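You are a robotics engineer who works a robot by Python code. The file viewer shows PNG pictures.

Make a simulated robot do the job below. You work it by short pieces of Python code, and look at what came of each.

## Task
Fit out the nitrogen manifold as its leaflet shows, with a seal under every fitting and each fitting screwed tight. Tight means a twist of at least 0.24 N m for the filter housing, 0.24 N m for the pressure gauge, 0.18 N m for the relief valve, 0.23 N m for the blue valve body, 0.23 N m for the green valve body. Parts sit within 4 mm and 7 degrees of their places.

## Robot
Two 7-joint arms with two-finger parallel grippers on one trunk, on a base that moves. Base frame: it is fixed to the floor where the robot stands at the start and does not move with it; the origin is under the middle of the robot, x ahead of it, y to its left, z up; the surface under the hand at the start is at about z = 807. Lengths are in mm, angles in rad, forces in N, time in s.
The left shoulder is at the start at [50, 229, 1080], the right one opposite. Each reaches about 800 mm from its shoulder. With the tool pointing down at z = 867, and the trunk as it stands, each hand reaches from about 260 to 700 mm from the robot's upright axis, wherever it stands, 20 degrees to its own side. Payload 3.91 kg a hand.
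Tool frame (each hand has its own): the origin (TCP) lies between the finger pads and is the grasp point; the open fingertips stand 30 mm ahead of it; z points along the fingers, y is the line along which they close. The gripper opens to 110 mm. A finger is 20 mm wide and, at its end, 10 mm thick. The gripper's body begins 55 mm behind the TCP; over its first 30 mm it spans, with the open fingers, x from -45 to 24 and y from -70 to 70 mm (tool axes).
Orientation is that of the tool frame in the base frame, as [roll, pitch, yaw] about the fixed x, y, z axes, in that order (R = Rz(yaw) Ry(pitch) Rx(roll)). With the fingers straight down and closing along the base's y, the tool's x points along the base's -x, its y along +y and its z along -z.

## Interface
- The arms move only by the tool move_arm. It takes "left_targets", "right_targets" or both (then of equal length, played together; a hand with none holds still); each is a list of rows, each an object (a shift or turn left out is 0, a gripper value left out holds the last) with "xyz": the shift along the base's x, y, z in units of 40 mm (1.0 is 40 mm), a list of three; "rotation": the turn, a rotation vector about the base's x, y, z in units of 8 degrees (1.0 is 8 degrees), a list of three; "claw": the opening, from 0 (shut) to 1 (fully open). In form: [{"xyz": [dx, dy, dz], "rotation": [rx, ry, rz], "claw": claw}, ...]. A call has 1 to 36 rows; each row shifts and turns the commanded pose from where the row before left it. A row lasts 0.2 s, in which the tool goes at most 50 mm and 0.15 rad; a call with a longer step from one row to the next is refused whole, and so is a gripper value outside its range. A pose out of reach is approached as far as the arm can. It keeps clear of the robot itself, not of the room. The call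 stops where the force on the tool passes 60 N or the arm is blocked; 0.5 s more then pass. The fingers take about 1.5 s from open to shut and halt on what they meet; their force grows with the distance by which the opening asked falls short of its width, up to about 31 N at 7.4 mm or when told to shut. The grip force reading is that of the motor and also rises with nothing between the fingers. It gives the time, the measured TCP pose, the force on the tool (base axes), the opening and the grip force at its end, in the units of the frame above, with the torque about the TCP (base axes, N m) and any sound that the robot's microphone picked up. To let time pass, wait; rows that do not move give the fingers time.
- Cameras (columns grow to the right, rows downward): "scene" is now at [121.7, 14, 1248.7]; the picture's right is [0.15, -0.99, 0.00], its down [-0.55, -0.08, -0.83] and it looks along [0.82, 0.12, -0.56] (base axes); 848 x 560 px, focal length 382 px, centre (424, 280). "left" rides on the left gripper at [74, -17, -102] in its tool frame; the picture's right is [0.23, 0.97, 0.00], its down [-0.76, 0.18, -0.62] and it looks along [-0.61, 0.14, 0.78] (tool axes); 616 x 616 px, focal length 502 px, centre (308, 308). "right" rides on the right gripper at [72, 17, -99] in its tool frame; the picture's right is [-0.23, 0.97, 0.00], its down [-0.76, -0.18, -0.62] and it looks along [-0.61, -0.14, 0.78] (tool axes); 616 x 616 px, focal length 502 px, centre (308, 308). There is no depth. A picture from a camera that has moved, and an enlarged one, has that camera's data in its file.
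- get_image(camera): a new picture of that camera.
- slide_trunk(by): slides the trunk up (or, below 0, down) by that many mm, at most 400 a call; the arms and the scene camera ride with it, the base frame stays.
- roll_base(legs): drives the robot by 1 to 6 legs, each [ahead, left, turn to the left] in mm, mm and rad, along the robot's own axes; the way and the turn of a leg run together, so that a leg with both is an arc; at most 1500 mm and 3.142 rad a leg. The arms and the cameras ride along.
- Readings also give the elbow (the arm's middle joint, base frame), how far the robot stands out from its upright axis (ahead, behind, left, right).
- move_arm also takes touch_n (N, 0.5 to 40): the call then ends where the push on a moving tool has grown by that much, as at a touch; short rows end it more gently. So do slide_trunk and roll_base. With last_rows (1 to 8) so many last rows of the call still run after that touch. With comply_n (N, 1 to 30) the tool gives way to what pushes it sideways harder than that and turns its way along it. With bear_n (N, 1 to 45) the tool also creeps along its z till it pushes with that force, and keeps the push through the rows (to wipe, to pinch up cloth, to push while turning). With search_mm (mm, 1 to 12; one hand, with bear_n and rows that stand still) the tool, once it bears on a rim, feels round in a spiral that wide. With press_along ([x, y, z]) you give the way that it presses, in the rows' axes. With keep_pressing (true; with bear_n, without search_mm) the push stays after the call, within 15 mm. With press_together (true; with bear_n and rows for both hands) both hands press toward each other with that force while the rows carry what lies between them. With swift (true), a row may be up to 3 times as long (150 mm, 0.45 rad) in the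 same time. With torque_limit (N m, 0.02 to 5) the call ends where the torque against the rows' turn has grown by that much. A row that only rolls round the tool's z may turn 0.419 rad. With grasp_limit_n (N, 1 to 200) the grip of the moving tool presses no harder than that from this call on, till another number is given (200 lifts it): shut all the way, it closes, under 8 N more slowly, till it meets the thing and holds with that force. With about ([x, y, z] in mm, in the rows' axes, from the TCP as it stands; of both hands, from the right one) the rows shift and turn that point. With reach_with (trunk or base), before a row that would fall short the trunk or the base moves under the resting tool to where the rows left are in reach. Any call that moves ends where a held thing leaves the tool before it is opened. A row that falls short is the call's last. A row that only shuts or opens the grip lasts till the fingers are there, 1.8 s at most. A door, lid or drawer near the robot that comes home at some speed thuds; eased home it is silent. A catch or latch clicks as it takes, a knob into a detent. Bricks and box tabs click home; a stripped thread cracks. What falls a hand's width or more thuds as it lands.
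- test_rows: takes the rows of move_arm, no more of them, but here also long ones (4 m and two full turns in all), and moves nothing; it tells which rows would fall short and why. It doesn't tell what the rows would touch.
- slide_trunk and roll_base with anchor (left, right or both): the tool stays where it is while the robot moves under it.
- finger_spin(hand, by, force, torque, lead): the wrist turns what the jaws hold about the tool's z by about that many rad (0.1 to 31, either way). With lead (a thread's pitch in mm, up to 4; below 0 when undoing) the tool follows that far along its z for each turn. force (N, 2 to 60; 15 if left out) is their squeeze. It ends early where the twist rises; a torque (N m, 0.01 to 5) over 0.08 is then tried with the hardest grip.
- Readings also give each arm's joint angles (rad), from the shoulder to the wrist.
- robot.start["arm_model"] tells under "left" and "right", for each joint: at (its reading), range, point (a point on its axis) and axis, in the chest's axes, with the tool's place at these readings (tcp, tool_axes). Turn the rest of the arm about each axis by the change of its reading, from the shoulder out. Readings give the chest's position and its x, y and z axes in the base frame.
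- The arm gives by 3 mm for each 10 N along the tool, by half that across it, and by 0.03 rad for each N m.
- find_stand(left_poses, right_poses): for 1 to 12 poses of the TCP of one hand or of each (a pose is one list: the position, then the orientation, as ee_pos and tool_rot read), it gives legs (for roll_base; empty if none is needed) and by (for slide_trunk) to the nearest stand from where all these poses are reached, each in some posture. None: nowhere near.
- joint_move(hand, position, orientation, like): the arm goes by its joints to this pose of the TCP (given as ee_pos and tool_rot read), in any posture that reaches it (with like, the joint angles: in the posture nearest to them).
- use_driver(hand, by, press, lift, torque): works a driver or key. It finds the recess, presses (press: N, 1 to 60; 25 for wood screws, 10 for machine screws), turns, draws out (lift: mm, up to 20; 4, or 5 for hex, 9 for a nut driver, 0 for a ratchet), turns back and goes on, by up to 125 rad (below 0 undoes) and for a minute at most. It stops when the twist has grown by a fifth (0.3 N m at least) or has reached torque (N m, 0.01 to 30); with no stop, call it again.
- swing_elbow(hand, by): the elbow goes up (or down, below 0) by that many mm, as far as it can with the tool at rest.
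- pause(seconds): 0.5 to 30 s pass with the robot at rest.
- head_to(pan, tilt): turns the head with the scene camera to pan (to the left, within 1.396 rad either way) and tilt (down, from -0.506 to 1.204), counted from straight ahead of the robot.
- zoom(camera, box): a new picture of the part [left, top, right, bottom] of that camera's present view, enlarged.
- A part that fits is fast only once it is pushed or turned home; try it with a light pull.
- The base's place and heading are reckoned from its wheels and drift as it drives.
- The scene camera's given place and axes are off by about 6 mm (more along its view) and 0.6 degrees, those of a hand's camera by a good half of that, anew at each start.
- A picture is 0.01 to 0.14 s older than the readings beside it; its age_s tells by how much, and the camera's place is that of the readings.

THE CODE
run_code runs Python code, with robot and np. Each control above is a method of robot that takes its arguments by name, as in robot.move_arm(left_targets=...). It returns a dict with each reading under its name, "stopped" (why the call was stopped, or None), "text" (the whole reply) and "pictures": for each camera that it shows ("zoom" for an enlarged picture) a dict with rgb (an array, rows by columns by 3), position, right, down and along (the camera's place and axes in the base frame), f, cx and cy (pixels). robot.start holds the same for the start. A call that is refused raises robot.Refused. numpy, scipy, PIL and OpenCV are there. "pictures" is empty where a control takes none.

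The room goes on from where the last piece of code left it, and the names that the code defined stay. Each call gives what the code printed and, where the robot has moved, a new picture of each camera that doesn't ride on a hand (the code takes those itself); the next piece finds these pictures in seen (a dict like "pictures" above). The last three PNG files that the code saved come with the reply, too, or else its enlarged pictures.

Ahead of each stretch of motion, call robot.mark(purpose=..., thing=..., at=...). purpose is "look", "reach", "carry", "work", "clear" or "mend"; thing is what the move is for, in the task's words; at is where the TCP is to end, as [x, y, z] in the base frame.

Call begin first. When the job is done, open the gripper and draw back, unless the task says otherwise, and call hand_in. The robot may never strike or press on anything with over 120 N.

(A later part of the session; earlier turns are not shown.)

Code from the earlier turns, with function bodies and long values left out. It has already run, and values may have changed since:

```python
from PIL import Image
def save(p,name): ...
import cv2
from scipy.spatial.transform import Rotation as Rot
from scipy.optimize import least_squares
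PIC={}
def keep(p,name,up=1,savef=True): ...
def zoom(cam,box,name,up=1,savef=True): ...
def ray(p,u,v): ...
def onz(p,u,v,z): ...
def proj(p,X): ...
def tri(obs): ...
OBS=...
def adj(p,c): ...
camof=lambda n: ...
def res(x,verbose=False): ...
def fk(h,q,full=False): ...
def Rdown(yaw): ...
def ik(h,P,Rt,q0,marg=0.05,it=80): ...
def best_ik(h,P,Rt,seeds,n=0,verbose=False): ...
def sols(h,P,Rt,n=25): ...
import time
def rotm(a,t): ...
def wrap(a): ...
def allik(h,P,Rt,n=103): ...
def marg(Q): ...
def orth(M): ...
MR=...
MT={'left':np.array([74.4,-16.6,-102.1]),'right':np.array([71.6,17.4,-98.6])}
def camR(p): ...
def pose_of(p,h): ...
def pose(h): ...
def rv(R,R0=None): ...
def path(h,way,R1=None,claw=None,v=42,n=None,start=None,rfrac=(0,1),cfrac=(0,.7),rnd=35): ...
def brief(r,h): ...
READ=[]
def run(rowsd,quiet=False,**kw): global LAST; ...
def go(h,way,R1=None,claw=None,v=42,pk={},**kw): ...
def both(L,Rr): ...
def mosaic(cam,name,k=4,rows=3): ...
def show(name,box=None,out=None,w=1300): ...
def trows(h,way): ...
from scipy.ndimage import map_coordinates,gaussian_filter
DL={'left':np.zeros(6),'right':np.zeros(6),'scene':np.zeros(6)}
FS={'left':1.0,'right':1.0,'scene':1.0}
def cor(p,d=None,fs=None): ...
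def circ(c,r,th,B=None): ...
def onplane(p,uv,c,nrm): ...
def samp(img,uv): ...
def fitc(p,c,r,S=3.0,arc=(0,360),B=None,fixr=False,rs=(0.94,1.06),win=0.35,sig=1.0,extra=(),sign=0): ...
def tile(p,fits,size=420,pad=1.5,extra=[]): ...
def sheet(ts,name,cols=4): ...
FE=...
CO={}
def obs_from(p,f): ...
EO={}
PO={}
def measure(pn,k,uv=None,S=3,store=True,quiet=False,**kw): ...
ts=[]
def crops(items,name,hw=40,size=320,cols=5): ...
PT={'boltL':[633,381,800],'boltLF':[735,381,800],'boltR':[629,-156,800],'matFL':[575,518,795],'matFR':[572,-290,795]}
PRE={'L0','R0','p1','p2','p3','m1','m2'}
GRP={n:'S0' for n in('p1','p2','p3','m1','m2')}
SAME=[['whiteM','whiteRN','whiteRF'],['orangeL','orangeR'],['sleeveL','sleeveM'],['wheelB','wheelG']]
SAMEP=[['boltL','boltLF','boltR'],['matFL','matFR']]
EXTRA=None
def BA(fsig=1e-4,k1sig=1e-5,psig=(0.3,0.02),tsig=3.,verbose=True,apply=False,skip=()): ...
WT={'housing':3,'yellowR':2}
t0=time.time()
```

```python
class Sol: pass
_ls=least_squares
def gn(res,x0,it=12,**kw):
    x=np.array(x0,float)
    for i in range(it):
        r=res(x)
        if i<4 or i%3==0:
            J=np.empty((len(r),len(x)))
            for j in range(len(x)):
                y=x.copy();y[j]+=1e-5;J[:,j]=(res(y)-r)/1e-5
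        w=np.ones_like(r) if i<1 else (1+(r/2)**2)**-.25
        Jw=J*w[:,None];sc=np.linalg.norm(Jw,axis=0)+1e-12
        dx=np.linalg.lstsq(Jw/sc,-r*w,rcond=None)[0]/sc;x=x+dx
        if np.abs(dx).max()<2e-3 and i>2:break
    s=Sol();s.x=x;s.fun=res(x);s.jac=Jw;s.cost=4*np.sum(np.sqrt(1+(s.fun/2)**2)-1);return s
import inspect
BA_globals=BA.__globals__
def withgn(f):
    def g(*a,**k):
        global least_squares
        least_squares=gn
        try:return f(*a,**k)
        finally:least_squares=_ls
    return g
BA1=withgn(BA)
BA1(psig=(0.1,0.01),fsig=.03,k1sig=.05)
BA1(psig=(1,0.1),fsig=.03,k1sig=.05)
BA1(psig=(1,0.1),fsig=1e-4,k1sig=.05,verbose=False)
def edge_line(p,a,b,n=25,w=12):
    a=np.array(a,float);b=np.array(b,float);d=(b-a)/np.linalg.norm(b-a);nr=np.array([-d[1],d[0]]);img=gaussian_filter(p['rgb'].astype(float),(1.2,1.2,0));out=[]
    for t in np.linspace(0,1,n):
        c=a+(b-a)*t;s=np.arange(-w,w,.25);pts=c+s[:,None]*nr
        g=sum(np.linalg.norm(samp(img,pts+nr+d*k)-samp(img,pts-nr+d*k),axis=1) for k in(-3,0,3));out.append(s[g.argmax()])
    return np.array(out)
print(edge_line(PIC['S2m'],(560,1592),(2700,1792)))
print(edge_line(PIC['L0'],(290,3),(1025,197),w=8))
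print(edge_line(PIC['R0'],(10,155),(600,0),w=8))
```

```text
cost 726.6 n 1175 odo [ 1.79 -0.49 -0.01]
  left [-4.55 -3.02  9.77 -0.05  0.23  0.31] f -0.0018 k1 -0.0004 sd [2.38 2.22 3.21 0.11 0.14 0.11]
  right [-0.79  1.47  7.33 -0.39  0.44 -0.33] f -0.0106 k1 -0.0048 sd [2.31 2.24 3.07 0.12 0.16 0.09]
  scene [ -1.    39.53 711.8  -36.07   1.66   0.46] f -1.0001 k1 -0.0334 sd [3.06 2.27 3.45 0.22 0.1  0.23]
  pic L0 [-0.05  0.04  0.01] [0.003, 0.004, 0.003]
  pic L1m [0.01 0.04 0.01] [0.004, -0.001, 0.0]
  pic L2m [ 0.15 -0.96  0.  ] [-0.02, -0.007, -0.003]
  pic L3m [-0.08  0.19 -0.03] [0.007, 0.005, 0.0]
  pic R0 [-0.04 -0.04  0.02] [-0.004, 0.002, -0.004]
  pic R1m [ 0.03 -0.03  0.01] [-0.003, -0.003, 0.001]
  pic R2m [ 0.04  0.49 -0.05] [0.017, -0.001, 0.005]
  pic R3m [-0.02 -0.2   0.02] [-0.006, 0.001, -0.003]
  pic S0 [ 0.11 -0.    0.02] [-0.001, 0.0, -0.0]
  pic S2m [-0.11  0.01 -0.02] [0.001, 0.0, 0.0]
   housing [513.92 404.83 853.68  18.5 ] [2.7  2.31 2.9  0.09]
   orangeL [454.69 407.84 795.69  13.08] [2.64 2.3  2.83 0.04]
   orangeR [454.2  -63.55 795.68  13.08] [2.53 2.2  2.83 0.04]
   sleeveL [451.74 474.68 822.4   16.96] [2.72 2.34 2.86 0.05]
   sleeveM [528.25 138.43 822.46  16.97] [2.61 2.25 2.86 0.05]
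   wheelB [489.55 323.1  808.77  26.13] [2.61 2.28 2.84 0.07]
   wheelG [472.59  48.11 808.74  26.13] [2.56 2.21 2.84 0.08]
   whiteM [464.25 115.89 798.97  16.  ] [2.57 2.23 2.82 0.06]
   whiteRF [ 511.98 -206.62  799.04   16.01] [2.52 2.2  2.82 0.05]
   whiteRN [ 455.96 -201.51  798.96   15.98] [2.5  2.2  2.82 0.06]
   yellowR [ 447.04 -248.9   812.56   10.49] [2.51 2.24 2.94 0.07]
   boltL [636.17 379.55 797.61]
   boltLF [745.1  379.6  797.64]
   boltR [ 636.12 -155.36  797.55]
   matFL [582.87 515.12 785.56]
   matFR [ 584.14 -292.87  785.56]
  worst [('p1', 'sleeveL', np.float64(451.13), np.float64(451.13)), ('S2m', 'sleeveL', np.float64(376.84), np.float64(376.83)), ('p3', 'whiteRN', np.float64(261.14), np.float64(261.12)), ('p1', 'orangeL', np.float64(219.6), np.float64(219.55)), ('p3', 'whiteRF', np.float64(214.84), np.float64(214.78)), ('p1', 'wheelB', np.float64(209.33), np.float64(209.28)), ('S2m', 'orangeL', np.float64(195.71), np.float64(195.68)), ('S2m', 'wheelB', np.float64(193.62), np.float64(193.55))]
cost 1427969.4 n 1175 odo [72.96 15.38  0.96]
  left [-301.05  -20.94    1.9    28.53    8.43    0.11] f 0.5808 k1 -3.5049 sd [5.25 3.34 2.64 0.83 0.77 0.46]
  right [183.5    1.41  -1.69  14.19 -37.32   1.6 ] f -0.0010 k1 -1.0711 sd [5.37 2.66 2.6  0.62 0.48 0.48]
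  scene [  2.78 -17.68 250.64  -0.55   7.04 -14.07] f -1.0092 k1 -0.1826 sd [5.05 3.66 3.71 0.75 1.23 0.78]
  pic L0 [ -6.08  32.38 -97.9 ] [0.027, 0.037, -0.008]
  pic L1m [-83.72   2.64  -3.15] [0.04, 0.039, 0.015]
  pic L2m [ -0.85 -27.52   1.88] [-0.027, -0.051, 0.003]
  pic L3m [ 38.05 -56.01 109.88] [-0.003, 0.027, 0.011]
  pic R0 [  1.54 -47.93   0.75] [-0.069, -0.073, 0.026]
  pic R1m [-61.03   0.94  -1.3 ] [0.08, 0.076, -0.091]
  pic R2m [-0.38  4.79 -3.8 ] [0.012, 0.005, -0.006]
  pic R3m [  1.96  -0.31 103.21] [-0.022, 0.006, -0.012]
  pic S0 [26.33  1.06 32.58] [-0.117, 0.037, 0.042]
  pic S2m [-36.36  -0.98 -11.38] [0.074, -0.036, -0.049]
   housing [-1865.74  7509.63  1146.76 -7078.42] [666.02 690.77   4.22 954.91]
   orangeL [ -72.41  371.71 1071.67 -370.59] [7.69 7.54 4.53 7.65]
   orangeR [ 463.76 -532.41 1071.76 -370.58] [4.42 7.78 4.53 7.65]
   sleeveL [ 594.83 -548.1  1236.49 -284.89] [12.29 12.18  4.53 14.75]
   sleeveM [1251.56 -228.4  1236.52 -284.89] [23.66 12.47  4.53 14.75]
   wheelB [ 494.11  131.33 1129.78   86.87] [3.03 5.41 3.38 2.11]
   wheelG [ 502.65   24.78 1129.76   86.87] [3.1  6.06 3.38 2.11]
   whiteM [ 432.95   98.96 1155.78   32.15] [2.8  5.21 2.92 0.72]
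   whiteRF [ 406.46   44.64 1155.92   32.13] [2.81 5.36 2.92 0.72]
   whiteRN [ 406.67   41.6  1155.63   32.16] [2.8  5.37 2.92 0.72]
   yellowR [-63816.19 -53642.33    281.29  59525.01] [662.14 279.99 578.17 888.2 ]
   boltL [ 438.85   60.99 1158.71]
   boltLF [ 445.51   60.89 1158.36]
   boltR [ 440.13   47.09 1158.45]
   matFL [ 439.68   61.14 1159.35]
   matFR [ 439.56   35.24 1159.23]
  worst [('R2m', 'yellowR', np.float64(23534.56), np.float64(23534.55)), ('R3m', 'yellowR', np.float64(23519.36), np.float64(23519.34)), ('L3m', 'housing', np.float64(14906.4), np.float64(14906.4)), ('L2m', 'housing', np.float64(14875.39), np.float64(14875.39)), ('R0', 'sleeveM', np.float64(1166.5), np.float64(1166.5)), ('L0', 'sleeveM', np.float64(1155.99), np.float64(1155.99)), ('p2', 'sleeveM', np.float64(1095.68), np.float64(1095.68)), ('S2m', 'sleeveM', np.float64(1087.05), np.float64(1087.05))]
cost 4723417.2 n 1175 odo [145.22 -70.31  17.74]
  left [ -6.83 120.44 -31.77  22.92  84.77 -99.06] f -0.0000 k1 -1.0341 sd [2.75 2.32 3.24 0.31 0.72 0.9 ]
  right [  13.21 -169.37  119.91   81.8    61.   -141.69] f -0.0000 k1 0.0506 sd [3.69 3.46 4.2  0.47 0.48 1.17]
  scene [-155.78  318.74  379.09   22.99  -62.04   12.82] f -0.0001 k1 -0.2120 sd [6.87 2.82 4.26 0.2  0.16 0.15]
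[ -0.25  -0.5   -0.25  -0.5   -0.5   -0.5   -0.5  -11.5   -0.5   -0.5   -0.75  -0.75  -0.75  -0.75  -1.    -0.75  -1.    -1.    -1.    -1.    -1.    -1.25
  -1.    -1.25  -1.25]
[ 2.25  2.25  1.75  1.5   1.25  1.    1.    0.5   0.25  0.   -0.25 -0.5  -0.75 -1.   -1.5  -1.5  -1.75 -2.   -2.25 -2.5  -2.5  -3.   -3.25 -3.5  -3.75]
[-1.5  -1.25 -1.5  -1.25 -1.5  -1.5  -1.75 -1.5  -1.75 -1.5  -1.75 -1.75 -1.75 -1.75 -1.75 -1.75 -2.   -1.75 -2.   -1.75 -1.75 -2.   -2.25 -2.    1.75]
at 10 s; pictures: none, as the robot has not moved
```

```python
def BA(fsig=1e-4,psig=(0.3,0.02),tsig=3.,verbose=True,apply=False,skip=(),only=None):
    use=lambda n:n not in skip and(only is None or only(n))
    E={k:v for k,v in EO.items() if use(k[0])};Pp={k:v for k,v in PO.items() if use(k[0])}
    pics=sorted({k[0] for k in list(E)+list(Pp)});grp=sorted({GRP.get(n,n) for n in pics});fe=sorted({k[1] for k in E});pt=sorted({k[1] for k in Pp});cams=['left','right','scene']
    x0=np.r_[np.concatenate([np.r_[DL[c],FS[c]-1] for c in cams]),np.zeros(3),np.zeros(6*len(grp)),np.ravel([FE[k] for k in fe]),np.ravel([PT[k] for k in pt])]
    o1=24;o2=o1+6*len(grp);o3=o2+4*len(fe)
    def un(x): return {c:x[7*i:7*i+7] for i,c in enumerate(cams)},x[21:24],dict(zip(grp,x[o1:o2].reshape(-1,6))),dict(zip(fe,x[o2:o3].reshape(-1,4))),dict(zip(pt,x[o3:].reshape(-1,3)))
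    CR={n:camR(PIC[n]) for n in pics}
    SG={(n,k):np.hypot(0.1,np.linalg.norm(FE[k][:3]-PIC[n]['position'])/PIC[n]['f']*(1.5 if n in('L0','R0') else 0.8))*WT.get((n,k),WT.get(k,1)) for n,k in E}
    H0={(n,k):PIC[n]['position'][2]-FE[k][2] for n,k in E}
    def res(x,det=None):
        C,od,G,F,T=un(x);r=[];Q={};Rc={c:Rot.from_rotvec(np.radians(C[c][3:6])).as_matrix() for c in cams}
        for n in pics:
            p=PIC[n];c=C[p['cam']];g=G[GRP.get(n,n)];pos=p['position']+CR[n]@c[:3]+g[:3];w=np.radians(g[3:])
            R=(np.eye(3)+np.array([[0,-w[2],w[1]],[w[2],0,-w[0]],[-w[1],w[0],0]]))@CR[n]@Rc[p['cam']]
            if n in PRE:
                Ro=rotm([0,0,1],np.radians(od[2]));pos=Ro@pos+[od[0],od[1],0];R=Ro@R
            Q[n]=(pos,R,p['f']*(1+c[6]),np.array([p['cx'],p['cy']]))
        def dirs(n,U):
            pos,R,f,cc=Q[n];m=(U-cc)/f;return pos,m@R[:,:2].T+R[:,2]
        for (n,k),U in E.items():
            pos,d=dirs(n,U);f=F[k];X=pos+d*((f[2]-pos[2])/d[:,2])[:,None];e=(np.hypot(X[:,0]-f[0],X[:,1]-f[1])-f[3])*H0[n,k]/(pos[2]-f[2])
            r.append(e/SG[n,k])
            if det is not None:det.append((n,k,np.sqrt(np.mean(e**2)),np.mean(e)))
        for (n,k),U in Pp.items():
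            pos,d=dirs(n,np.array([U],float));d=d[0]/np.linalg.norm(d[0]);v=T[k]-pos;e=v-d*(v@d);r.append(e/(0.7 if(k.startswith('mat') or n in PRE) else .15))
            if det is not None:det.append((n,k,np.linalg.norm(e),0))
        nobs=sum(map(len,r))
        for c in cams:r.append(C[c]/np.r_[[tsig]*3,[.5]*3,fsig]*([.5,.5,.25,.7,.7,.7,1] if c=='scene' else 1))
        r.append(od/[3,3,.3])
        for n,g in G.items():r.append(g/np.r_[[psig[0]]*3,[psig[1]]*3])
        for s in SAME:
            a=np.array([F[k][2:] for k in s if k in F])
            if len(a)>1:r.append(((a-a.mean(0))/[.1,.02]).ravel())
        for s in SAMEP:
            a=np.array([T[k][2] for k in s if k in T])
            if len(a)>1:r.append((a-a.mean())/.2)
        for k in fe:r.append((F[k]-FE[k])/[50,50,30,5])
        for k in pt:r.append((T[k]-PT[k])/50)
        if EXTRA:r.append(EXTRA(C,F,T))
        return np.concatenate(r),nobs
    x=x0.copy()
    for i in range(14):
        r,nobs=res(x)
        if i in(0,1,2,4,8):
            J=np.empty((len(r),len(x)))
            for j in range(len(x)):
                y=x.copy();y[j]+=1e-5;J[:,j]=(res(y)[0]-r)/1e-5
        w=np.ones_like(r)
        if i>0:w[:nobs]=(1+(r[:nobs]/2)**2)**-.25
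        Jw=J*w[:,None];N=Jw.T@Jw;dx=np.linalg.solve(N,-Jw.T@(r*w));x+=dx
        if i>4 and np.abs(dx).max()<3e-3:break
    C,od,G,F,T=un(x);sd=un(np.sqrt(np.diag(np.linalg.inv(N))));r,nobs=res(x)
    print('chi obs %.1f (n %d) prior %.1f'%(np.sum((r*w)[:nobs]**2),nobs,np.sum(r[nobs:]**2)),'odo',od,'step %.4f'%np.abs(dx).max())
    for c in cams:print(' ',c,C[c][:6],'f %.4f+-%.4f'%(C[c][6],sd[0][c][6]),'sd',sd[0][c][:6])
    if verbose:
        for g in grp:print('  pic',g,G[g][:3],np.round(G[g][3:],3).tolist())
        for k in fe:print('  ',k,F[k],sd[3][k])
        for k in pt:print('  ',k,T[k])
        det=[];res(x,det);print('  worst',[(a,b,round(float(c),2),round(float(d),2)) for a,b,c,d in sorted(det,key=lambda t:-t[2])[:10]])
    if apply:
        for c in cams:DL[c]=C[c][:6].copy();FS[c]=1+C[c][6]
        for k in fe:FE[k]=list(F[k])
        for k in pt:PT[k]=list(T[k])
    return C,G,F,T
BA(psig=(0.1,0.01),verbose=False)
BA(psig=(0.1,0.01),fsig=.03,verbose=False)
BA(psig=(1,0.1))
BA(psig=(1,0.1),fsig=.03);
```

```text
chi obs 110.4 (n 1065) prior 139.5 odo [ 0.87  0.41 -0.04] step 0.0018
  left [ 0.43 -2.09 -1.56 -0.09  0.13  0.26] f 0.0000+-0.0001 sd [1.9  1.66 1.66 0.05 0.08 0.07]
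  right [ 2.33  0.2  -6.32 -0.44  0.25 -0.25] f -0.0000+-0.0001 sd [1.87 1.78 1.61 0.08 0.08 0.07]
  scene [-2.81  8.63 12.92  0.1  -0.01 -0.19] f 0.0000+-0.0001 sd [1.96 1.8  1.68 0.05 0.08 0.05]
chi obs 200401.5 (n 1065) prior 619.4 odo [ 2.16 -3.17  0.3 ] step 105.1037
  left [-11.17   1.43   7.67  -0.15   0.23   0.18] f 0.0153+-0.0024 sd [2.03 1.89 1.91 0.08 0.1  0.08]
  right [ 3.47  5.11  1.61 -0.4  -0.58  0.32] f 0.0330+-0.0039 sd [2.   1.95 1.89 0.1  0.11 0.08]
  scene [ -1.85  28.03 129.69   0.01   0.29  -0.66] f -0.1948+-0.0088 sd [2.36 2.66 4.53 0.14 0.11 0.07]
chi obs 74.7 (n 1065) prior 14.3 odo [ 0.86  0.49 -0.04] step 0.0002
  left [-2.17 -0.8   1.46  0.13  0.13  0.34] f 0.0000+-0.0001 sd [2.2  2.17 2.14 0.12 0.17 0.17]
  right [ 1.83  1.36 -2.93 -0.28  0.12 -0.3 ] f -0.0000+-0.0001 sd [2.18 2.17 2.12 0.15 0.17 0.18]
  scene [-0.91  9.03 15.63  0.06  0.03 -0.16] f 0.0000+-0.0001 sd [2.27 2.18 2.32 0.11 0.19 0.14]
  pic L0 [ 0.33  0.01 -0.27] [0.019, -0.026, 0.031]
  pic L1m [0.24 0.15 0.19] [0.017, -0.028, -0.025]
  pic L2m [ 0.07 -0.66 -0.21] [-0.018, 0.034, -0.039]
  pic L3m [-0.55  0.27  0.11] [-0.006, 0.028, 0.025]
  pic R0 [0.04 0.03 0.48] [-0.019, -0.055, -0.018]
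  pic R1m [0.22 0.13 0.09] [0.004, -0.021, 0.016]
  pic R2m [ 0.04  0.58 -0.37] [0.029, 0.025, -0.018]
  pic R3m [-0.34 -0.52  0.15] [-0.02, 0.041, 0.033]
  pic S0 [-0.28  0.02 -0.35] [-0.007, 0.012, -0.004]
  pic S2m [ 0.23 -0.01  0.06] [0.004, -0.014, 0.005]
   housing [508.78 405.97 861.53  18.42] [2.41 2.28 2.23 0.1 ]
   orangeL [449.4  408.91 804.57  13.01] [2.39 2.26 2.25 0.04]
   orangeR [448.16 -60.77 804.57  13.03] [2.2  2.15 2.25 0.05]
   sleeveL [447.02 475.92 829.62  16.95] [2.5  2.36 2.22 0.06]
   sleeveM [522.93 139.92 829.64  16.96] [2.16 2.12 2.22 0.06]
   wheelB [483.95 324.65 817.67  25.97] [2.28 2.19 2.23 0.08]
   wheelG [466.78  49.97 817.65  25.95] [2.13 2.09 2.23 0.08]
   whiteM [459.42 117.42 804.71  16.02] [2.13 2.08 2.25 0.06]
   whiteRF [ 506.71 -204.55  804.7    16.02] [2.4  2.34 2.25 0.06]
   whiteRN [ 450.57 -199.23  804.71   16.01] [2.37 2.3  2.25 0.06]
   yellowR [ 441.37 -246.46  818.91   10.51] [2.45 2.37 2.37 0.07]
   boltL [632.83 380.56 801.6 ]
   boltLF [742.06 380.33 801.64]
   boltR [ 631.75 -154.24  801.65]
   matFL [574.39 513.27 798.85]
   matFR [ 572.88 -286.87  798.84]
  worst [('R0', 'boltR', 2.57, 0.0), ('L0', 'boltL', 0.79, 0.0), ('m1', 'boltL', 0.38, 0.0), ('m2', 'boltR', 0.35, 0.0), ('R2m', 'matFR', 0.34, 0.0), ('R0', 'whiteRF', 0.29, 0.24), ('R1m', 'matFR', 0.23, 0.0), ('R0', 'whiteRN', 0.2, 0.18), ('R0', 'sleeveM', 0.18, 0.11), ('L0', 'wheelB', 0.18, 0.12)]
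chi obs 11086.7 (n 1065) prior 3234.5 odo [-7.02 -5.33 -0.36] step 9.9824
  left [-20.25 -11.2   15.09   2.13  -0.87  -0.32] f 0.1575+-0.0078 sd [2.37 2.2  2.43 0.16 0.2  0.2 ]
  right [18.98 -7.1   3.59  1.7   2.46 -0.06] f 0.1296+-0.0078 sd [2.27 2.19 2.47 0.18 0.2  0.2 ]
  scene [ -13.47 -116.19 -244.6   -11.17   -0.17   -0.45] f 0.8636+-0.0166 sd [3.17 3.24 6.57 0.17 0.22 0.18]
  pic L0 [2.18 8.03 0.6 ] [0.642, -0.146, 0.331]
  pic L1m [ 0.78 -1.56 -1.34] [-0.186, 0.017, 0.037]
  pic L2m [-2.61 -2.9  -2.53] [-0.339, 0.338, -0.18]
  pic L3m [ 0.2  -5.75  1.16] [-0.17, -0.131, -0.199]
  pic R0 [ 1.67 -5.92  0.12] [-0.542, -0.126, -0.7]
  pic R1m [1.09 1.99 0.38] [0.206, -0.128, 0.114]
  pic R2m [-2.61 -0.27 -2.64] [0.144, 0.398, 0.202]
  pic R3m [-0.02  6.33  1.35] [0.28, -0.097, 0.446]
  pic S0 [-4.63 -2.7  17.47] [0.293, 0.125, 0.311]
  pic S2m [  3.84   2.73 -14.27] [-0.354, 0.111, -0.268]
   housing [513.39 378.88 836.07  16.36] [2.54 2.51 2.6  0.1 ]
   orangeL [459.45 380.29 787.13  11.68] [2.54 2.51 2.58 0.05]
   orangeR [455.31 -40.79 787.16  11.68] [2.39 2.28 2.58 0.06]
   sleeveL [457.23 440.04 809.12  15.13] [2.62 2.62 2.59 0.07]
   sleeveM [526.96 141.92 809.27  15.13] [2.36 2.28 2.59 0.07]
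   wheelB [490.47 305.38 798.82  23.48] [2.44 2.39 2.51 0.09]
   wheelG [472.71  61.81 798.82  23.51] [2.31 2.21 2.51 0.1 ]
   whiteM [465.25 122.22 791.85  14.5 ] [2.33 2.22 2.53 0.07]
   whiteRF [ 508.7  -167.49  791.52   14.45] [2.53 2.48 2.54 0.07]
   whiteRN [ 457.13 -164.2   791.84   14.57] [2.49 2.44 2.53 0.07]
   yellowR [ 449.36 -207.55  804.99    9.6 ] [2.53 2.5  2.64 0.07]
   boltL [673.55 354.66 698.58]
   boltLF [784.98 355.06 698.43]
   boltR [ 674.18 -120.76  698.62]
   matFL [609.39 485.13 709.82]
   matFR [ 611.69 -255.5   709.83]
  worst [('R0', 'boltR', 27.16, 0.0), ('m2', 'boltR', 12.96, 0.0), ('L0', 'boltL', 12.08, 0.0), ('R3m', 'matFR', 12.01, 0.0), ('S2m', 'matFL', 9.9, 0.0), ('R2m', 'matFR', 9.57, 0.0), ('m1', 'boltL', 8.17, 0.0), ('L2m', 'matFL', 6.28, 0.0), ('p1', 'wheelB', 5.44, -0.17), ('p2', 'sleeveM', 5.23, 0.59)]
at 10 s; pictures: none, as the robot has not moved
```

```python
del PO['R0','boltR']
BA(psig=(0.5,0.04),apply=True,verbose=False)
def toolcam(p,h,d=None):
    """the picture's camera expressed in the tool frame"""
    d=DL[h] if d is None else d;q=dict(p);q['position']=MT[h]+MR[h]@d[:3];R=MR[h]@Rot.from_rotvec(np.radians(d[3:6])).as_matrix();q['right'],q['down'],q['along']=R.T;return q
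OPN={'L1m':109.9,'L2m':90.4,'L3m':60.4,'R1m':109.7,'R2m':90.1,'R3m':60.0}
for h,names_ in(('left',['L1m','L2m','L3m']),('right',['R1m','R2m','R3m'])):
    items=[]
    for n in names_:
        q=toolcam(PIC[n],h,np.r_[0,0,0,DL[h][3:]])
        for sy in(-1,1):
            for sx in(1,-1):
                u,v=proj(q,[sx*10,sy*OPN[n]/2,30]);items.append((n,f'x{sx} y{sy}',round(u),round(v)))
    crops(items,'fing_'+h,hw=80,size=400,cols=4)
```

```text
chi obs 68.4 (n 1062) prior 22.7 odo [ 1.19  0.34 -0.04] step 0.0009
  left [-2.14 -1.11  1.11  0.07  0.17  0.29] f 0.0000+-0.0001 sd [2.09 2.08 2.06 0.09 0.13 0.12]
  right [ 2.18  1.67 -3.08 -0.29  0.18 -0.31] f -0.0000+-0.0001 sd [2.07 2.09 2.04 0.13 0.14 0.13]
  scene [-1.02  9.27 15.71  0.11 -0.03 -0.19] f 0.0000+-0.0001 sd [2.12 2.05 2.11 0.08 0.14 0.09]
at 10 s; pictures: fing_left.png, fing_right.png
```

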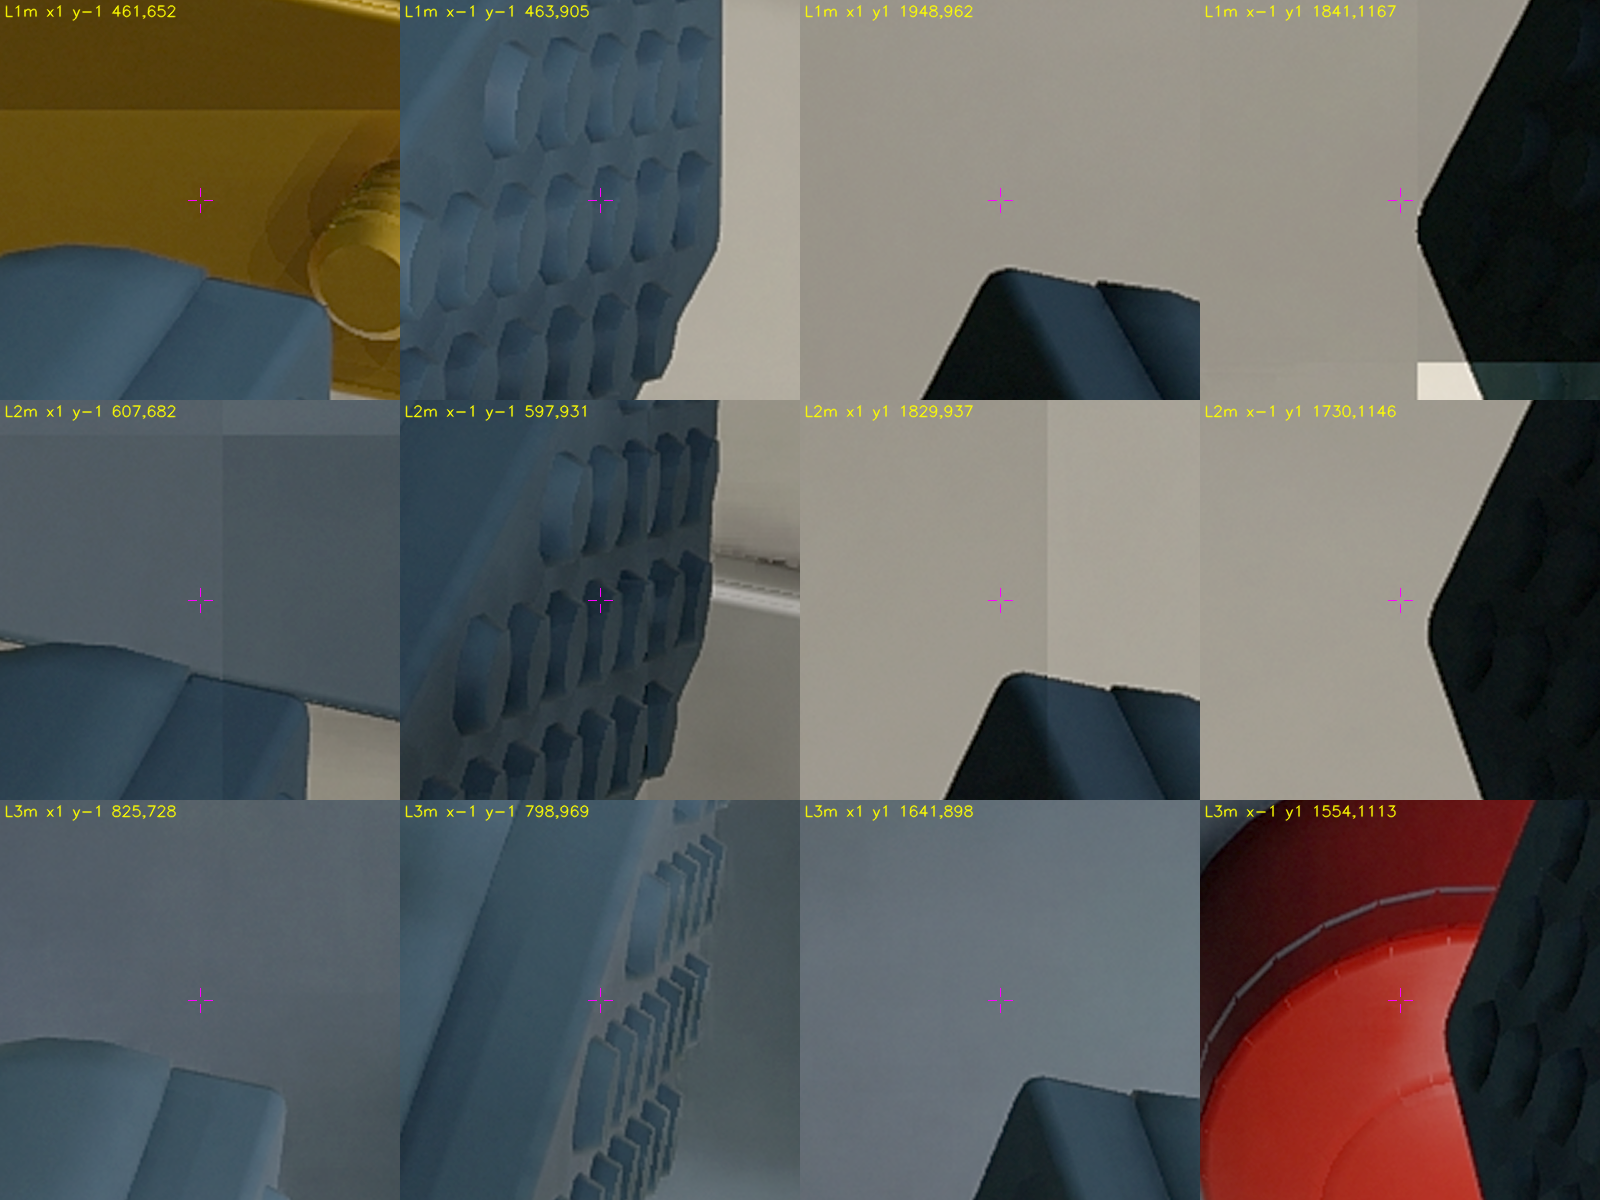

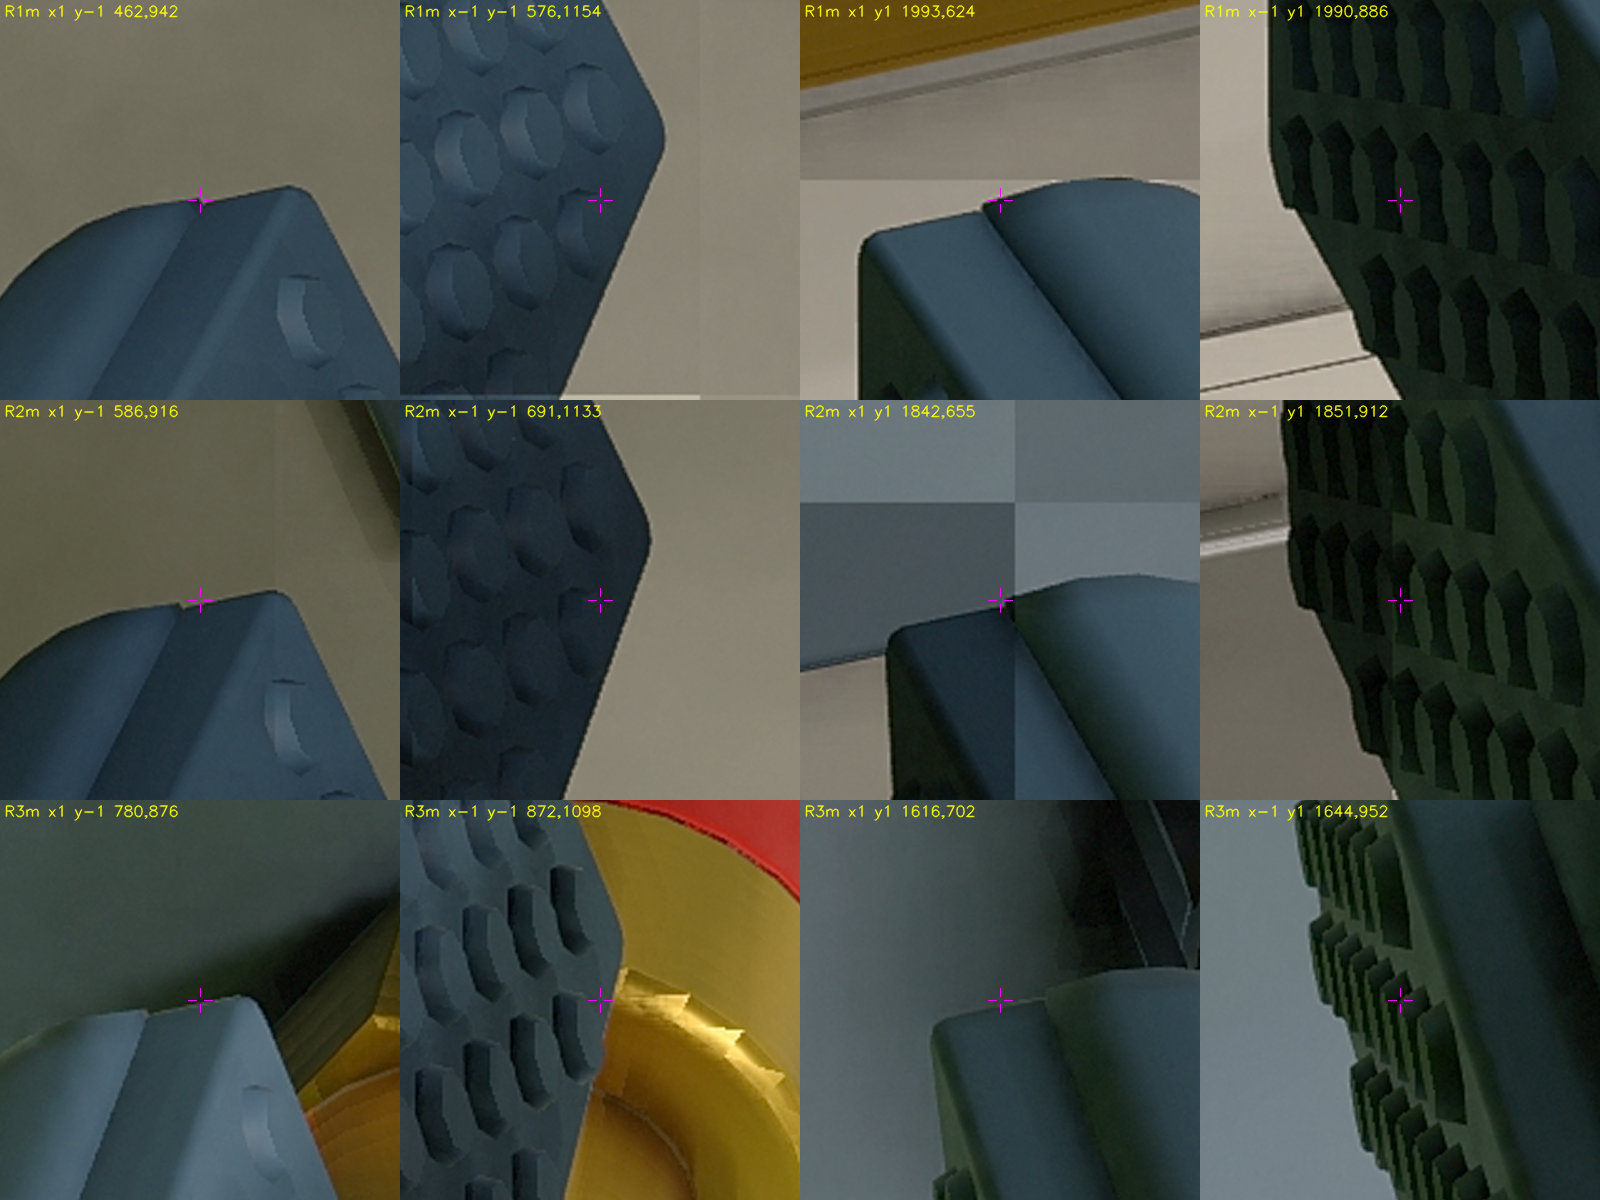

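```python
FO={'left':[(109.9,1,-1,513.4,692.4),(109.9,-1,-1,511.4,923.8),(109.9,1,1,1946.4,988.4),(109.9,-1,1,1846.6,1178.6),(90.4,1,-1,651,722),(90.4,1,1,1833,965),(90.4,-1,1,1740,1159.2),(60.4,1,-1,859.8,764),(60.4,1,1,1653,928),(60.4,-1,1,1571.2,1129)],
'right':[(109.7,1,-1,502.8,935.2),(109.7,-1,-1,603.6,1128.4),(109.7,1,1,1936.6,638.4),(109.7,-1,1,1937.6,874.8),(90.1,1,-1,620.4,911.2),(90.1,-1,-1,712.6,1108.2),(90.1,1,1,1796.4,667.8),(60,1,-1,802.4,873.2),(60,-1,-1,882.4,1074),(60,1,1,1587.2,711.2)]}
pm={'f':2007.2,'cx':1232.,'cy':1232.}
def fres(h,d,w,a):
    q=toolcam(pm,h,d);o=np.array(FO[h]);X=np.c_[o[:,1]*w,o[:,2]*(o[:,0]/2+a),np.full(len(o),30)]
    return (proj(q,X)-o[:,3:]).ravel()
def f_(x): return np.r_[fres('left',x[:6],x[12],x[13])/1.5,fres('right',x[6:12],x[12],x[13])/1.5,(x[3:6]-DL['left'][3:])/.13,(x[9:12]-DL['right'][3:])/.13]
s=least_squares(f_,np.r_[DL['left'],DL['right'],10,0]);print(s.x,s.fun,np.sqrt(np.diag(np.linalg.inv(s.jac.T@s.jac))));print(DL)
for h,d in(('left',s.x[:6]),('right',s.x[6:12])):print(h,MR[h]@d[:3])
for h,e,rt,(P,R) in READ:print(h,e-P,np.degrees(Rot.from_matrix(Rot.from_euler('xyz',rt).as_matrix()@R.T).as_rotvec()))
```

```text
[ -1.79  -0.9   -6.01   0.09   0.17   0.25   0.44   2.33 -10.56  -0.29   0.19  -0.35   9.66   0.43] [-0.34  0.11 -0.44  0.69  0.62  0.41  0.38  0.48  0.57 -0.48 -0.2   0.22 -0.25 -0.24  0.43  0.26 -0.46  0.03 -0.37 -1.56  0.67 -0.24  0.46  0.01 -0.39  0.36
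 -0.13 -0.4  -0.63 -0.17  0.05 -0.3   0.26 -0.06 -0.91  0.16  0.11  0.9   0.55 -0.24  0.15 -0.05 -0.32 -0.    0.15 -0.31] [0.35 0.35 0.42 0.12 0.12 0.05 0.35 0.35 0.42 0.12 0.12 0.05 0.04 0.12]
{'left': array([-2.14, -1.11,  1.11,  0.07,  0.17,  0.29]), 'right': array([ 2.18,  1.67, -3.08, -0.29,  0.18, -0.31]), 'scene': array([-1.02,  9.27, 15.71,  0.11, -0.03, -0.19])}
left [ 3.93 -2.75 -4.14]
right [ 4.53  1.51 -9.72]
left [-0.05 -1.22 -0.28] [ 0.01  0.04 -0.03]
right [-0.63  0.15 -0.7 ] [ 0.07  0.01 -0.14]
left [-1.25 -0.72  1.01] [0.03 0.01 0.  ]
right [-0.94 -0.15 -0.64] [-0.21  0.1   0.03]
at 10 s; pictures: none, as the robot has not moved
```

```python
EXTRA=lambda C,F,T:np.r_[fres('left',C['left'][:6],9.66,.43)/1.5,fres('right',C['right'][:6],9.66,.43)/1.5]
BA(psig=(0.5,0.04),tsig=6,apply=True,verbose=False);BA(psig=(0.5,0.04),tsig=6,apply=True)
for pn in('L0','R0'):pass
def ctri(obs): return tri([(cor(PIC[n]),u,v) for n,u,v in obs])
ST={}
sR=2064/1600
r1=lambda u,v:('R1m',400+u*sR,200+v*sR)
for k,o in {'stud1':[('m1',455,221),('L1m',236.5*4,190*4)],'stud2':[('m1',872,256),r1(1296,226)],'stud3':[('m1',1303,292),r1(972,296)],'stud4':[('m2',434,247),r1(667,364)],'stud5':[('m2',899,286),r1(377,428)],'pin1':[('m2',412,504),r1(623,150)],'pin2':[('m2',906,553),r1(321,223)]}.items():
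    X,e=ctri(o);ST[k]=X;print(k,X,e)
PC={k:ctri(o)[0] for k,o in OBS.items()}
for k in PC:print(k,PC[k])
```

```text
chi obs 67.1 (n 1062) prior 29.7 odo [ 1.29  0.51 -0.05] step 0.0000
  left [-1.79 -0.88 -6.01  0.1   0.17  0.25] f 0.0000+-0.0001 sd [0.24 0.23 0.12 0.08 0.08 0.04]
  right [  0.47   2.32 -10.53  -0.3    0.18  -0.35] f 0.0000+-0.0001 sd [0.25 0.25 0.13 0.09 0.08 0.04]
  scene [-0.95  7.07  8.59  0.1  -0.02 -0.22] f 0.0000+-0.0001 sd [0.69 0.78 0.54 0.08 0.06 0.04]
chi obs 66.5 (n 1062) prior 29.0 odo [ 1.3   0.51 -0.05] step 0.0000
  left [-1.78 -0.88 -6.02  0.1   0.16  0.25] f 0.0000+-0.0001 sd [0.24 0.23 0.12 0.08 0.08 0.04]
  right [  0.47   2.32 -10.53  -0.3    0.18  -0.35] f 0.0000+-0.0001 sd [0.25 0.25 0.13 0.09 0.08 0.04]
  scene [-0.96  7.06  8.6   0.1  -0.02 -0.22] f 0.0000+-0.0001 sd [0.69 0.78 0.54 0.08 0.06 0.04]
  pic L0 [ 0.1   0.17 -0.14] [0.01, -0.005, 0.014]
  pic L1m [0.24 0.28 0.17] [0.018, -0.019, -0.0]
  pic L2m [-0.03 -0.69 -0.11] [-0.021, 0.014, -0.035]
  pic L3m [-0.52  0.18  0.36] [0.0, 0.01, 0.015]
  pic R0 [ 0.07 -0.22  0.13] [-0.016, -0.004, -0.008]
  pic R1m [0.22 0.11 0.04] [0.005, -0.014, 0.007]
  pic R2m [ 0.06  0.66 -0.43] [0.028, 0.005, -0.012]
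  pic R3m [-0.12 -0.48  0.01] [-0.012, 0.01, 0.007]
  pic S0 [-0.13  0.07 -0.04] [-0.002, 0.013, -0.002]
  pic S2m [ 0.12 -0.07  0.02] [0.001, -0.013, 0.002]
   housing [504.08 405.3  867.98  18.4 ] [0.48 0.39 0.66 0.08]
   orangeL [444.85 408.13 811.05  13.  ] [0.39 0.4  0.47 0.02]
   orangeR [444.24 -61.07 811.05  13.01] [0.39 0.38 0.48 0.03]
   sleeveL [442.33 475.01 836.11  16.93] [0.39 0.46 0.47 0.03]
   sleeveM [518.65 139.55 836.14  16.94] [0.39 0.34 0.46 0.03]
   wheelB [479.49 324.04 824.13  25.94] [0.38 0.36 0.45 0.03]
   wheelG [462.69  49.61 824.12  25.93] [0.37 0.34 0.46 0.04]
   whiteM [455.23 116.97 811.22  16.02] [0.37 0.34 0.48 0.03]
   whiteRF [ 502.94 -204.68  811.22   16.02] [0.45 0.49 0.48 0.03]
   whiteRN [ 446.78 -199.42  811.24   16.01] [0.41 0.46 0.48 0.03]
   yellowR [ 437.65 -246.69  825.29   10.52] [0.46 0.56 0.91 0.06]
   boltL [628.11 380.07 808.23]
   boltLF [737.21 380.07 808.32]
   boltR [ 627.86 -154.22  808.33]
   matFL [569.5  512.48 805.45]
   matFR [ 569.18 -286.89  805.44]
  worst [('L0', 'boltL', 0.87, 0.0), ('m1', 'boltL', 0.4, 0.0), ('R2m', 'matFR', 0.32, 0.0), ('m2', 'boltR', 0.31, 0.0), ('R0', 'whiteRF', 0.28, 0.21), ('R1m', 'matFR', 0.24, 0.0), ('S2m', 'matFL', 0.19, 0.0), ('R0', 'whiteRN', 0.18, 0.15), ('R0', 'sleeveM', 0.18, 0.11), ('R0', 'wheelG', 0.17, 0.08)]
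stud1 [696.39 312.26 879.15] [0.82 0.82]
stud2 [699.11 212.05 877.9 ] [0.69 0.69]
stud3 [698.48 112.39 878.4 ] [0.47 0.47]
stud4 [698.51  13.1  879.07] [0.15 0.15]
stud5 [698.66 -86.58 878.9 ] [0.06 0.06]
pin1 [637.14  12.97 854.28] [0.27 0.27]
pin2 [637.39 -87.5  853.52] [0.35 0.35]
stud1 [695.02 311.85 879.09]
stud2 [696.54 212.63 878.35]
stud3 [686.32 110.89 886.03]
stud4 [689.78  13.42 884.5 ]
stud5 [690.08 -84.55 884.14]
pin1 [631.53  13.26 858.44]
pin2 [634.78 -86.33 855.31]
sleeveL [439.34 473.51 837.54]
redcap [514.46 467.94 832.2 ]
housing [501.   404.07 869.03]
orangeL [443.   407.73 811.22]
wheelB [477.17 323.27 825.33]
element [455.03 244.66 854.17]
gauge [523.11 227.2  855.7 ]
valveB [451.57 187.27 893.79]
sleeveM [515.38 139.34 837.55]
whiteM [453.   116.79 812.12]
wheelG [460.15  49.78 826.55]
yellowM [524.3   20.1  829.15]
valveG [489.86 -26.15 895.4 ]
orangeR [442.06 -60.89 812.43]
cap [ 474.85 -128.77  833.75]
whiteRF [ 500.38 -203.57  812.93]
whiteRN [ 444.49 -198.75  812.54]
relief [ 493.04 -252.58  874.72]
yellowR [ 434.78 -243.64  829.96]
matNL [398.98 511.2  803.87]
matFL [566.52 510.84 806.78]
matFR [ 566.22 -284.59  807.41]
boltL [625.21 379.05 809.03]
boltR [ 619.62 -151.03  814.54]
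at 10 s; pictures: none, as the robot has not moved
```

```python
print(pose('left')[0],pose('right')[0])
# finger outline in the tool's y-z plane (near face x=+10), rectified from the hand camera
def rect(p,O,ex,ey,xr,yr,s=10,grid=5,name=None):
    xs=np.arange(xr[0],xr[1],1/s)+.5/s;ys=np.arange(yr[1],yr[0],-1/s)-.5/s;X,Y=np.meshgrid(xs,ys)
    U=proj(p,np.array(O,float)+X[...,None]*np.array(ex)+Y[...,None]*np.array(ey)).astype(np.float32)-.5
    im=cv2.remap(p['rgb'],U[...,0],U[...,1],cv2.INTER_CUBIC);im=(255*(im/255.)**.65).astype(np.uint8);ov=im.copy()
    for x in np.arange(np.ceil(xr[0]/grid)*grid,xr[1],grid):
        c=int(round((x-xr[0])*s));cv2.line(ov,(c,0),(c,im.shape[0]),(0,255,255),1)
        if x%(2*grid)==0:cv2.putText(im,'%d'%x,(c+2,im.shape[0]-4),0,.4,(255,255,0),1,cv2.LINE_AA)
    for y in np.arange(np.ceil(yr[0]/grid)*grid,yr[1],grid):
        c=int(round((yr[1]-y)*s));cv2.line(ov,(0,c),(im.shape[1],c),(0,255,255),1)
        if y%(2*grid)==0:cv2.putText(im,'%d'%y,(2,c-2),0,.4,(255,255,0),1,cv2.LINE_AA)
    m=(ov!=im).any(-1)&(ov==(0,255,255)).all(-1);im[m]=(im[m]*.7+np.array([0,255,255])*.3).astype(np.uint8)
    if name:Image.fromarray(im).save(name+'.png')
    return im
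rect(toolcam(PIC['L2m'],'left'),[9.7,-45.2,30],[0,-1,0],[0,0,-1],(-8,40),(-5,85),name='fprof')
def side(pn,c,hw=32,H=100,s=9,z0=806.2):
    p=cor(PIC[pn]);d=np.array(c[:2])-p['position'][:2];d/=np.linalg.norm(d)
    return rect(p,[c[0],c[1],z0],[d[1],-d[0],0],[0,0,1],(-hw,hw),(-25,H),s=s)
# bottom edges of the seals and the sleeve give the mat's height
def bottom(pn,k,z=806.2,r=None):
    p=cor(PIC[pn]);c=np.array(FE[k][:3]);r=r or FE[k][3];f=fitc(p,c,FE[k][3],S=1);c=f['c'].copy()
    a=np.arctan2(*(p['position']-c)[[1,0]]);th=a+np.radians(np.arange(-45,45,2.));img=gaussian_filter(np.sqrt(p['rgb'].astype(float)+4),(1,1,0));zs=np.arange(z-2.5,z+2.5,.1)
    g=[np.linalg.norm(samp(img,proj(p,circ([c[0],c[1],zz+.3],f['r'],th)))-samp(img,proj(p,circ([c[0],c[1],zz-.3],f['r'],th))),axis=1).mean() for zz in zs]
    print(pn,k,'bottom z %.2f'%zs[np.argmax(g)],'height %.2f'%(c[2]-zs[np.argmax(g)]))
for pn,k in[('R3m','whiteRF'),('R3m','whiteRN'),('L3m','orangeL'),('L3m','sleeveL'),('p2','whiteM'),('p1','orangeL'),('p2','sleeveM')]:bottom(pn,k)
```

```text
[453.25 409.22 932.99] [ 448.34 -200.45  933.24]
R3m whiteRF bottom z 806.30 height 4.92
R3m whiteRN bottom z 806.30 height 4.94
L3m orangeL bottom z 806.30 height 4.75
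L3m sleeveL bottom z 806.30 height 29.81
p2 whiteM bottom z 806.30 height 4.92
p1 orangeL bottom z 806.20 height 4.85
p2 sleeveM bottom z 806.20 height 29.94
at 10 s; pictures: fprof.png
```

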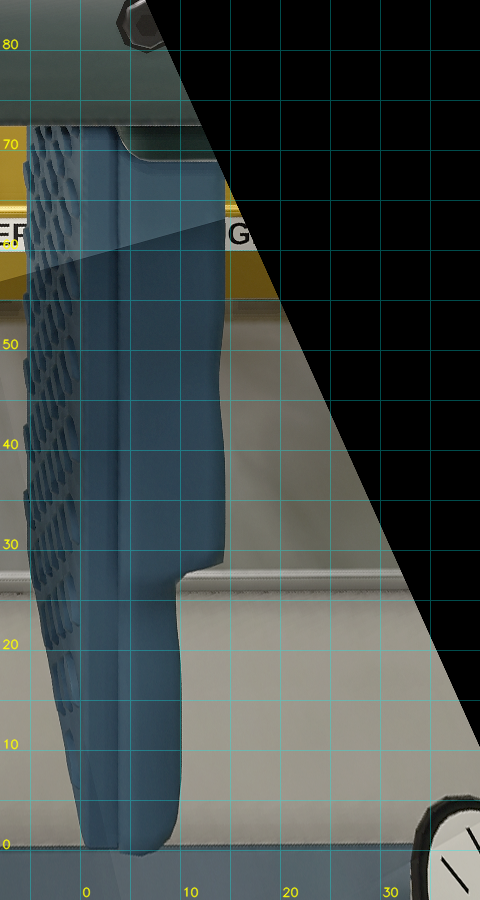

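```python
def brief(r,h):
    P,R=pose(h)
    print(f"[{h}] t={r['t']} stop={r['stopped']} P={P} tilt={np.degrees(rv(R))} F={r[h+'_wrist_force']} T={r[h+'_torque']} open={r[h+'_opening']} gf={r[h+'_gripper_force']} q={np.round(r[h+'_joint angles'],2)} chest={r['chest position'][2]}")
    known=('t:','left_','right_','trunk travel','robot x','stands out','chest ','head pan','left joints allow','right joints allow')
    for l in r['text'].split('\n'):
        if not l.startswith(known) or ('mean' in l and l.startswith(h)):print('   >',l)
NS=[0]
def snap(h,c,rad,name=None,minw=103):
    """enlarged picture of camera h round the world point c"""
    b=robot.get_image(camera=h)['pictures'][h];b['cam']=h;p=cor(b);u,v=proj(p,np.array(c,float));H,W=b['rgb'].shape[:2]
    hw=max(minw/2*W/616,rad*p['f']/((np.array(c)-p['position'])@p['along'])*1.15);hh=hw*H/W
    if h=='scene':hw*=1.3;hh*=1.3
    hw=min(hw,W/2);hh=min(hh,H/2);u=np.clip(u,hw,W-hw);v=np.clip(v,hh,H-hh)
    q=robot.zoom(camera=h,box=[float(u-hw),float(v-hh),float(u+hw),float(v+hh)])['pictures']['zoom'];q['cam']=h
    NS[0]+=1;name=name or f'{h[0].upper()}z{NS[0]}';PIC[name]=q;return name
def look(h,k,S=2.5,store=False,**kw):
    n=snap(h,FE[k][:3],FE[k][3]+S+4);p=cor(PIC[n]);f=fitc(p,FE[k][:3],FE[k][3],S=S,**kw)
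    print(n,k,f['c'],'r %.2f rms %.2f inl %.2f'%(f['r'],f['rms'],f['inl']),'vs map',f['c'][:2]-FE[k][:2]);f['tile']=(n+' '+k,tile(p,[f]));f['pic']=n
    return f
MAT=806.3
robot.mark(purpose='reach',thing='orange seal (left hand) and white seal (right hand)',at=[445,408,837])
r=run(both(dict(way=[[444.9,408.1,860]],R1=Rdown(0),claw=38,v=30),dict(way=[[446.8,-199.4,860]],R1=Rdown(0),claw=42,v=30)))
fl=look('left','orangeL');fr=look('right','whiteRN');sheet([fl['tile'],fr['tile']],'a')
```

```text
[left] t=11.7 stop=None P=[443.44 406.9  861.15] tilt=[0.09 0.13 0.41] F=[-0.6, -0.2, -0.6] T=[-0.02, -0.02, -0.01] open=38.0 gf=0.1 q=[-0.44  1.2   0.22  2.24  1.16 -1.6   0.56] chest=1158.6
[right] t=11.7 stop=None P=[ 445.32 -199.55  859.05] tilt=[-0.4   0.14 -0.13] F=[0.1, 0.0, -0.3] T=[0.0, 0.0, 0.03] open=41.9 gf=0.0 q=[ 1.48  1.11 -1.94  2.37 -1.93  1.3  -1.83] chest=1158.6
Lz1 orangeL [444.45 407.2  811.05] r 12.99 rms 0.03 inl 0.99 vs map [-0.4  -0.93]
Rz2 whiteRN [ 445.69 -199.71  811.24] r 16.01 rms 0.03 inl 0.97 vs map [-1.09 -0.29]
at 12 s; pictures: scene, a.png
```

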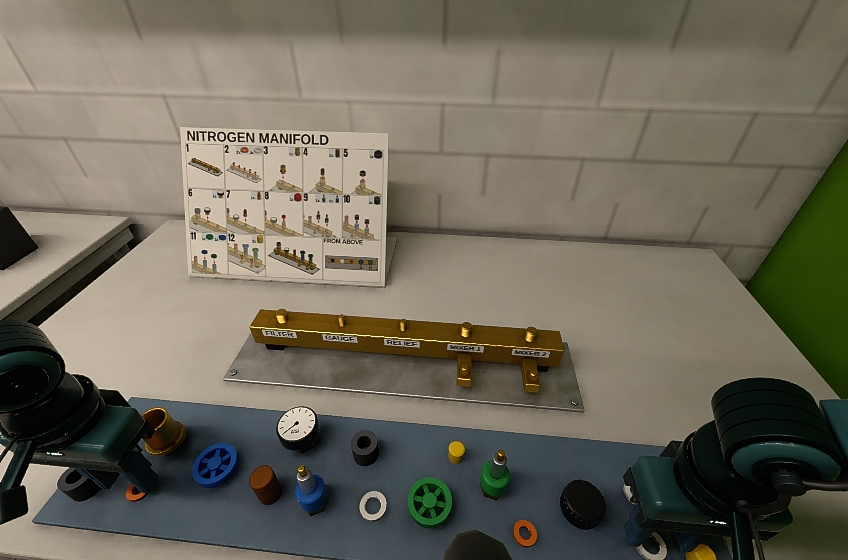

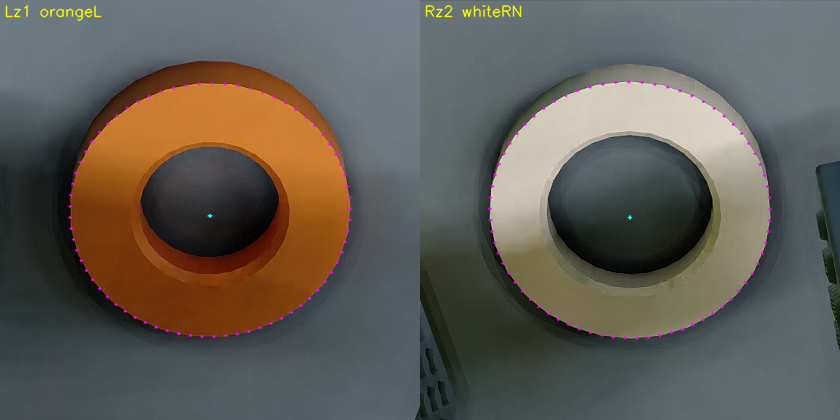

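```python
def intool(h,pn,k,z=None,r=None,c0=(0,0),S=3,**kw):
    """fit a circle square to the tool's z; the known radius gives its depth"""
    p=toolcam(PIC[pn],h);r=r or FE[k][3];f=fitc(p,[c0[0],c0[1],z],r,S=S,**kw)
    c=p['position']+(f['c']-p['position'])*r/f['r'];f['c3']=c;f['tile']=(pn+' '+k,tile(p,[f]))
    print(pn,k,'in tool',f['c'],'r %.2f'%f['r'],'-> by radius',c,'rms %.2f inl %.2f'%(f['rms'],f['inl']));return f
def held(h,k,z,r=None,rad=None,**kw):
    P,R=pose(h);n=snap(h,P+R@[0,0,z],rad or (r or FE[k][3])+8);return intool(h,n,k,z,r,**kw)
r=run(both(dict(way=[[fl['c'][0],fl['c'][1],MAT+31.2]],v=10),dict(way=[[fr['c'][0],fr['c'][1],MAT+31.2]],v=10)))
a=held('left','orangeL',26.3);b=held('right','whiteRN',26.3);sheet([a['tile'],b['tile']],'a')
```

```text
[left] t=13.0 stop=None P=[443.84 408.65 838.26] tilt=[0.15 0.14 0.37] F=[0.3, -0.2, 0.0] T=[-0.03, 0.0, 0.0] open=38.0 gf=0.0 q=[-0.42  1.18  0.12  2.2   1.09 -1.53  0.54] chest=1164.8
[right] t=13.0 stop=None P=[ 447.01 -198.86  837.19] tilt=[-0.26 -0.01 -0.01] F=[0.5, -0.7, 3.3] T=[0.12, 0.02, -0.02] open=41.6 gf=0.1 q=[ 1.42  1.09 -1.97  2.32 -2.01  1.25 -1.82] chest=1164.8
Lz3 orangeL in tool [-0.5  -0.55 26.3 ] r 12.95 -> by radius [-0.82 -0.47 26.83] rms 0.03 inl 0.96
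Rz4 whiteRN in tool [ 1.94  0.29 26.3 ] r 15.90 -> by radius [ 1.41  0.16 27.27] rms 0.04 inl 0.97
at 13 s; pictures: scene, a.png
```

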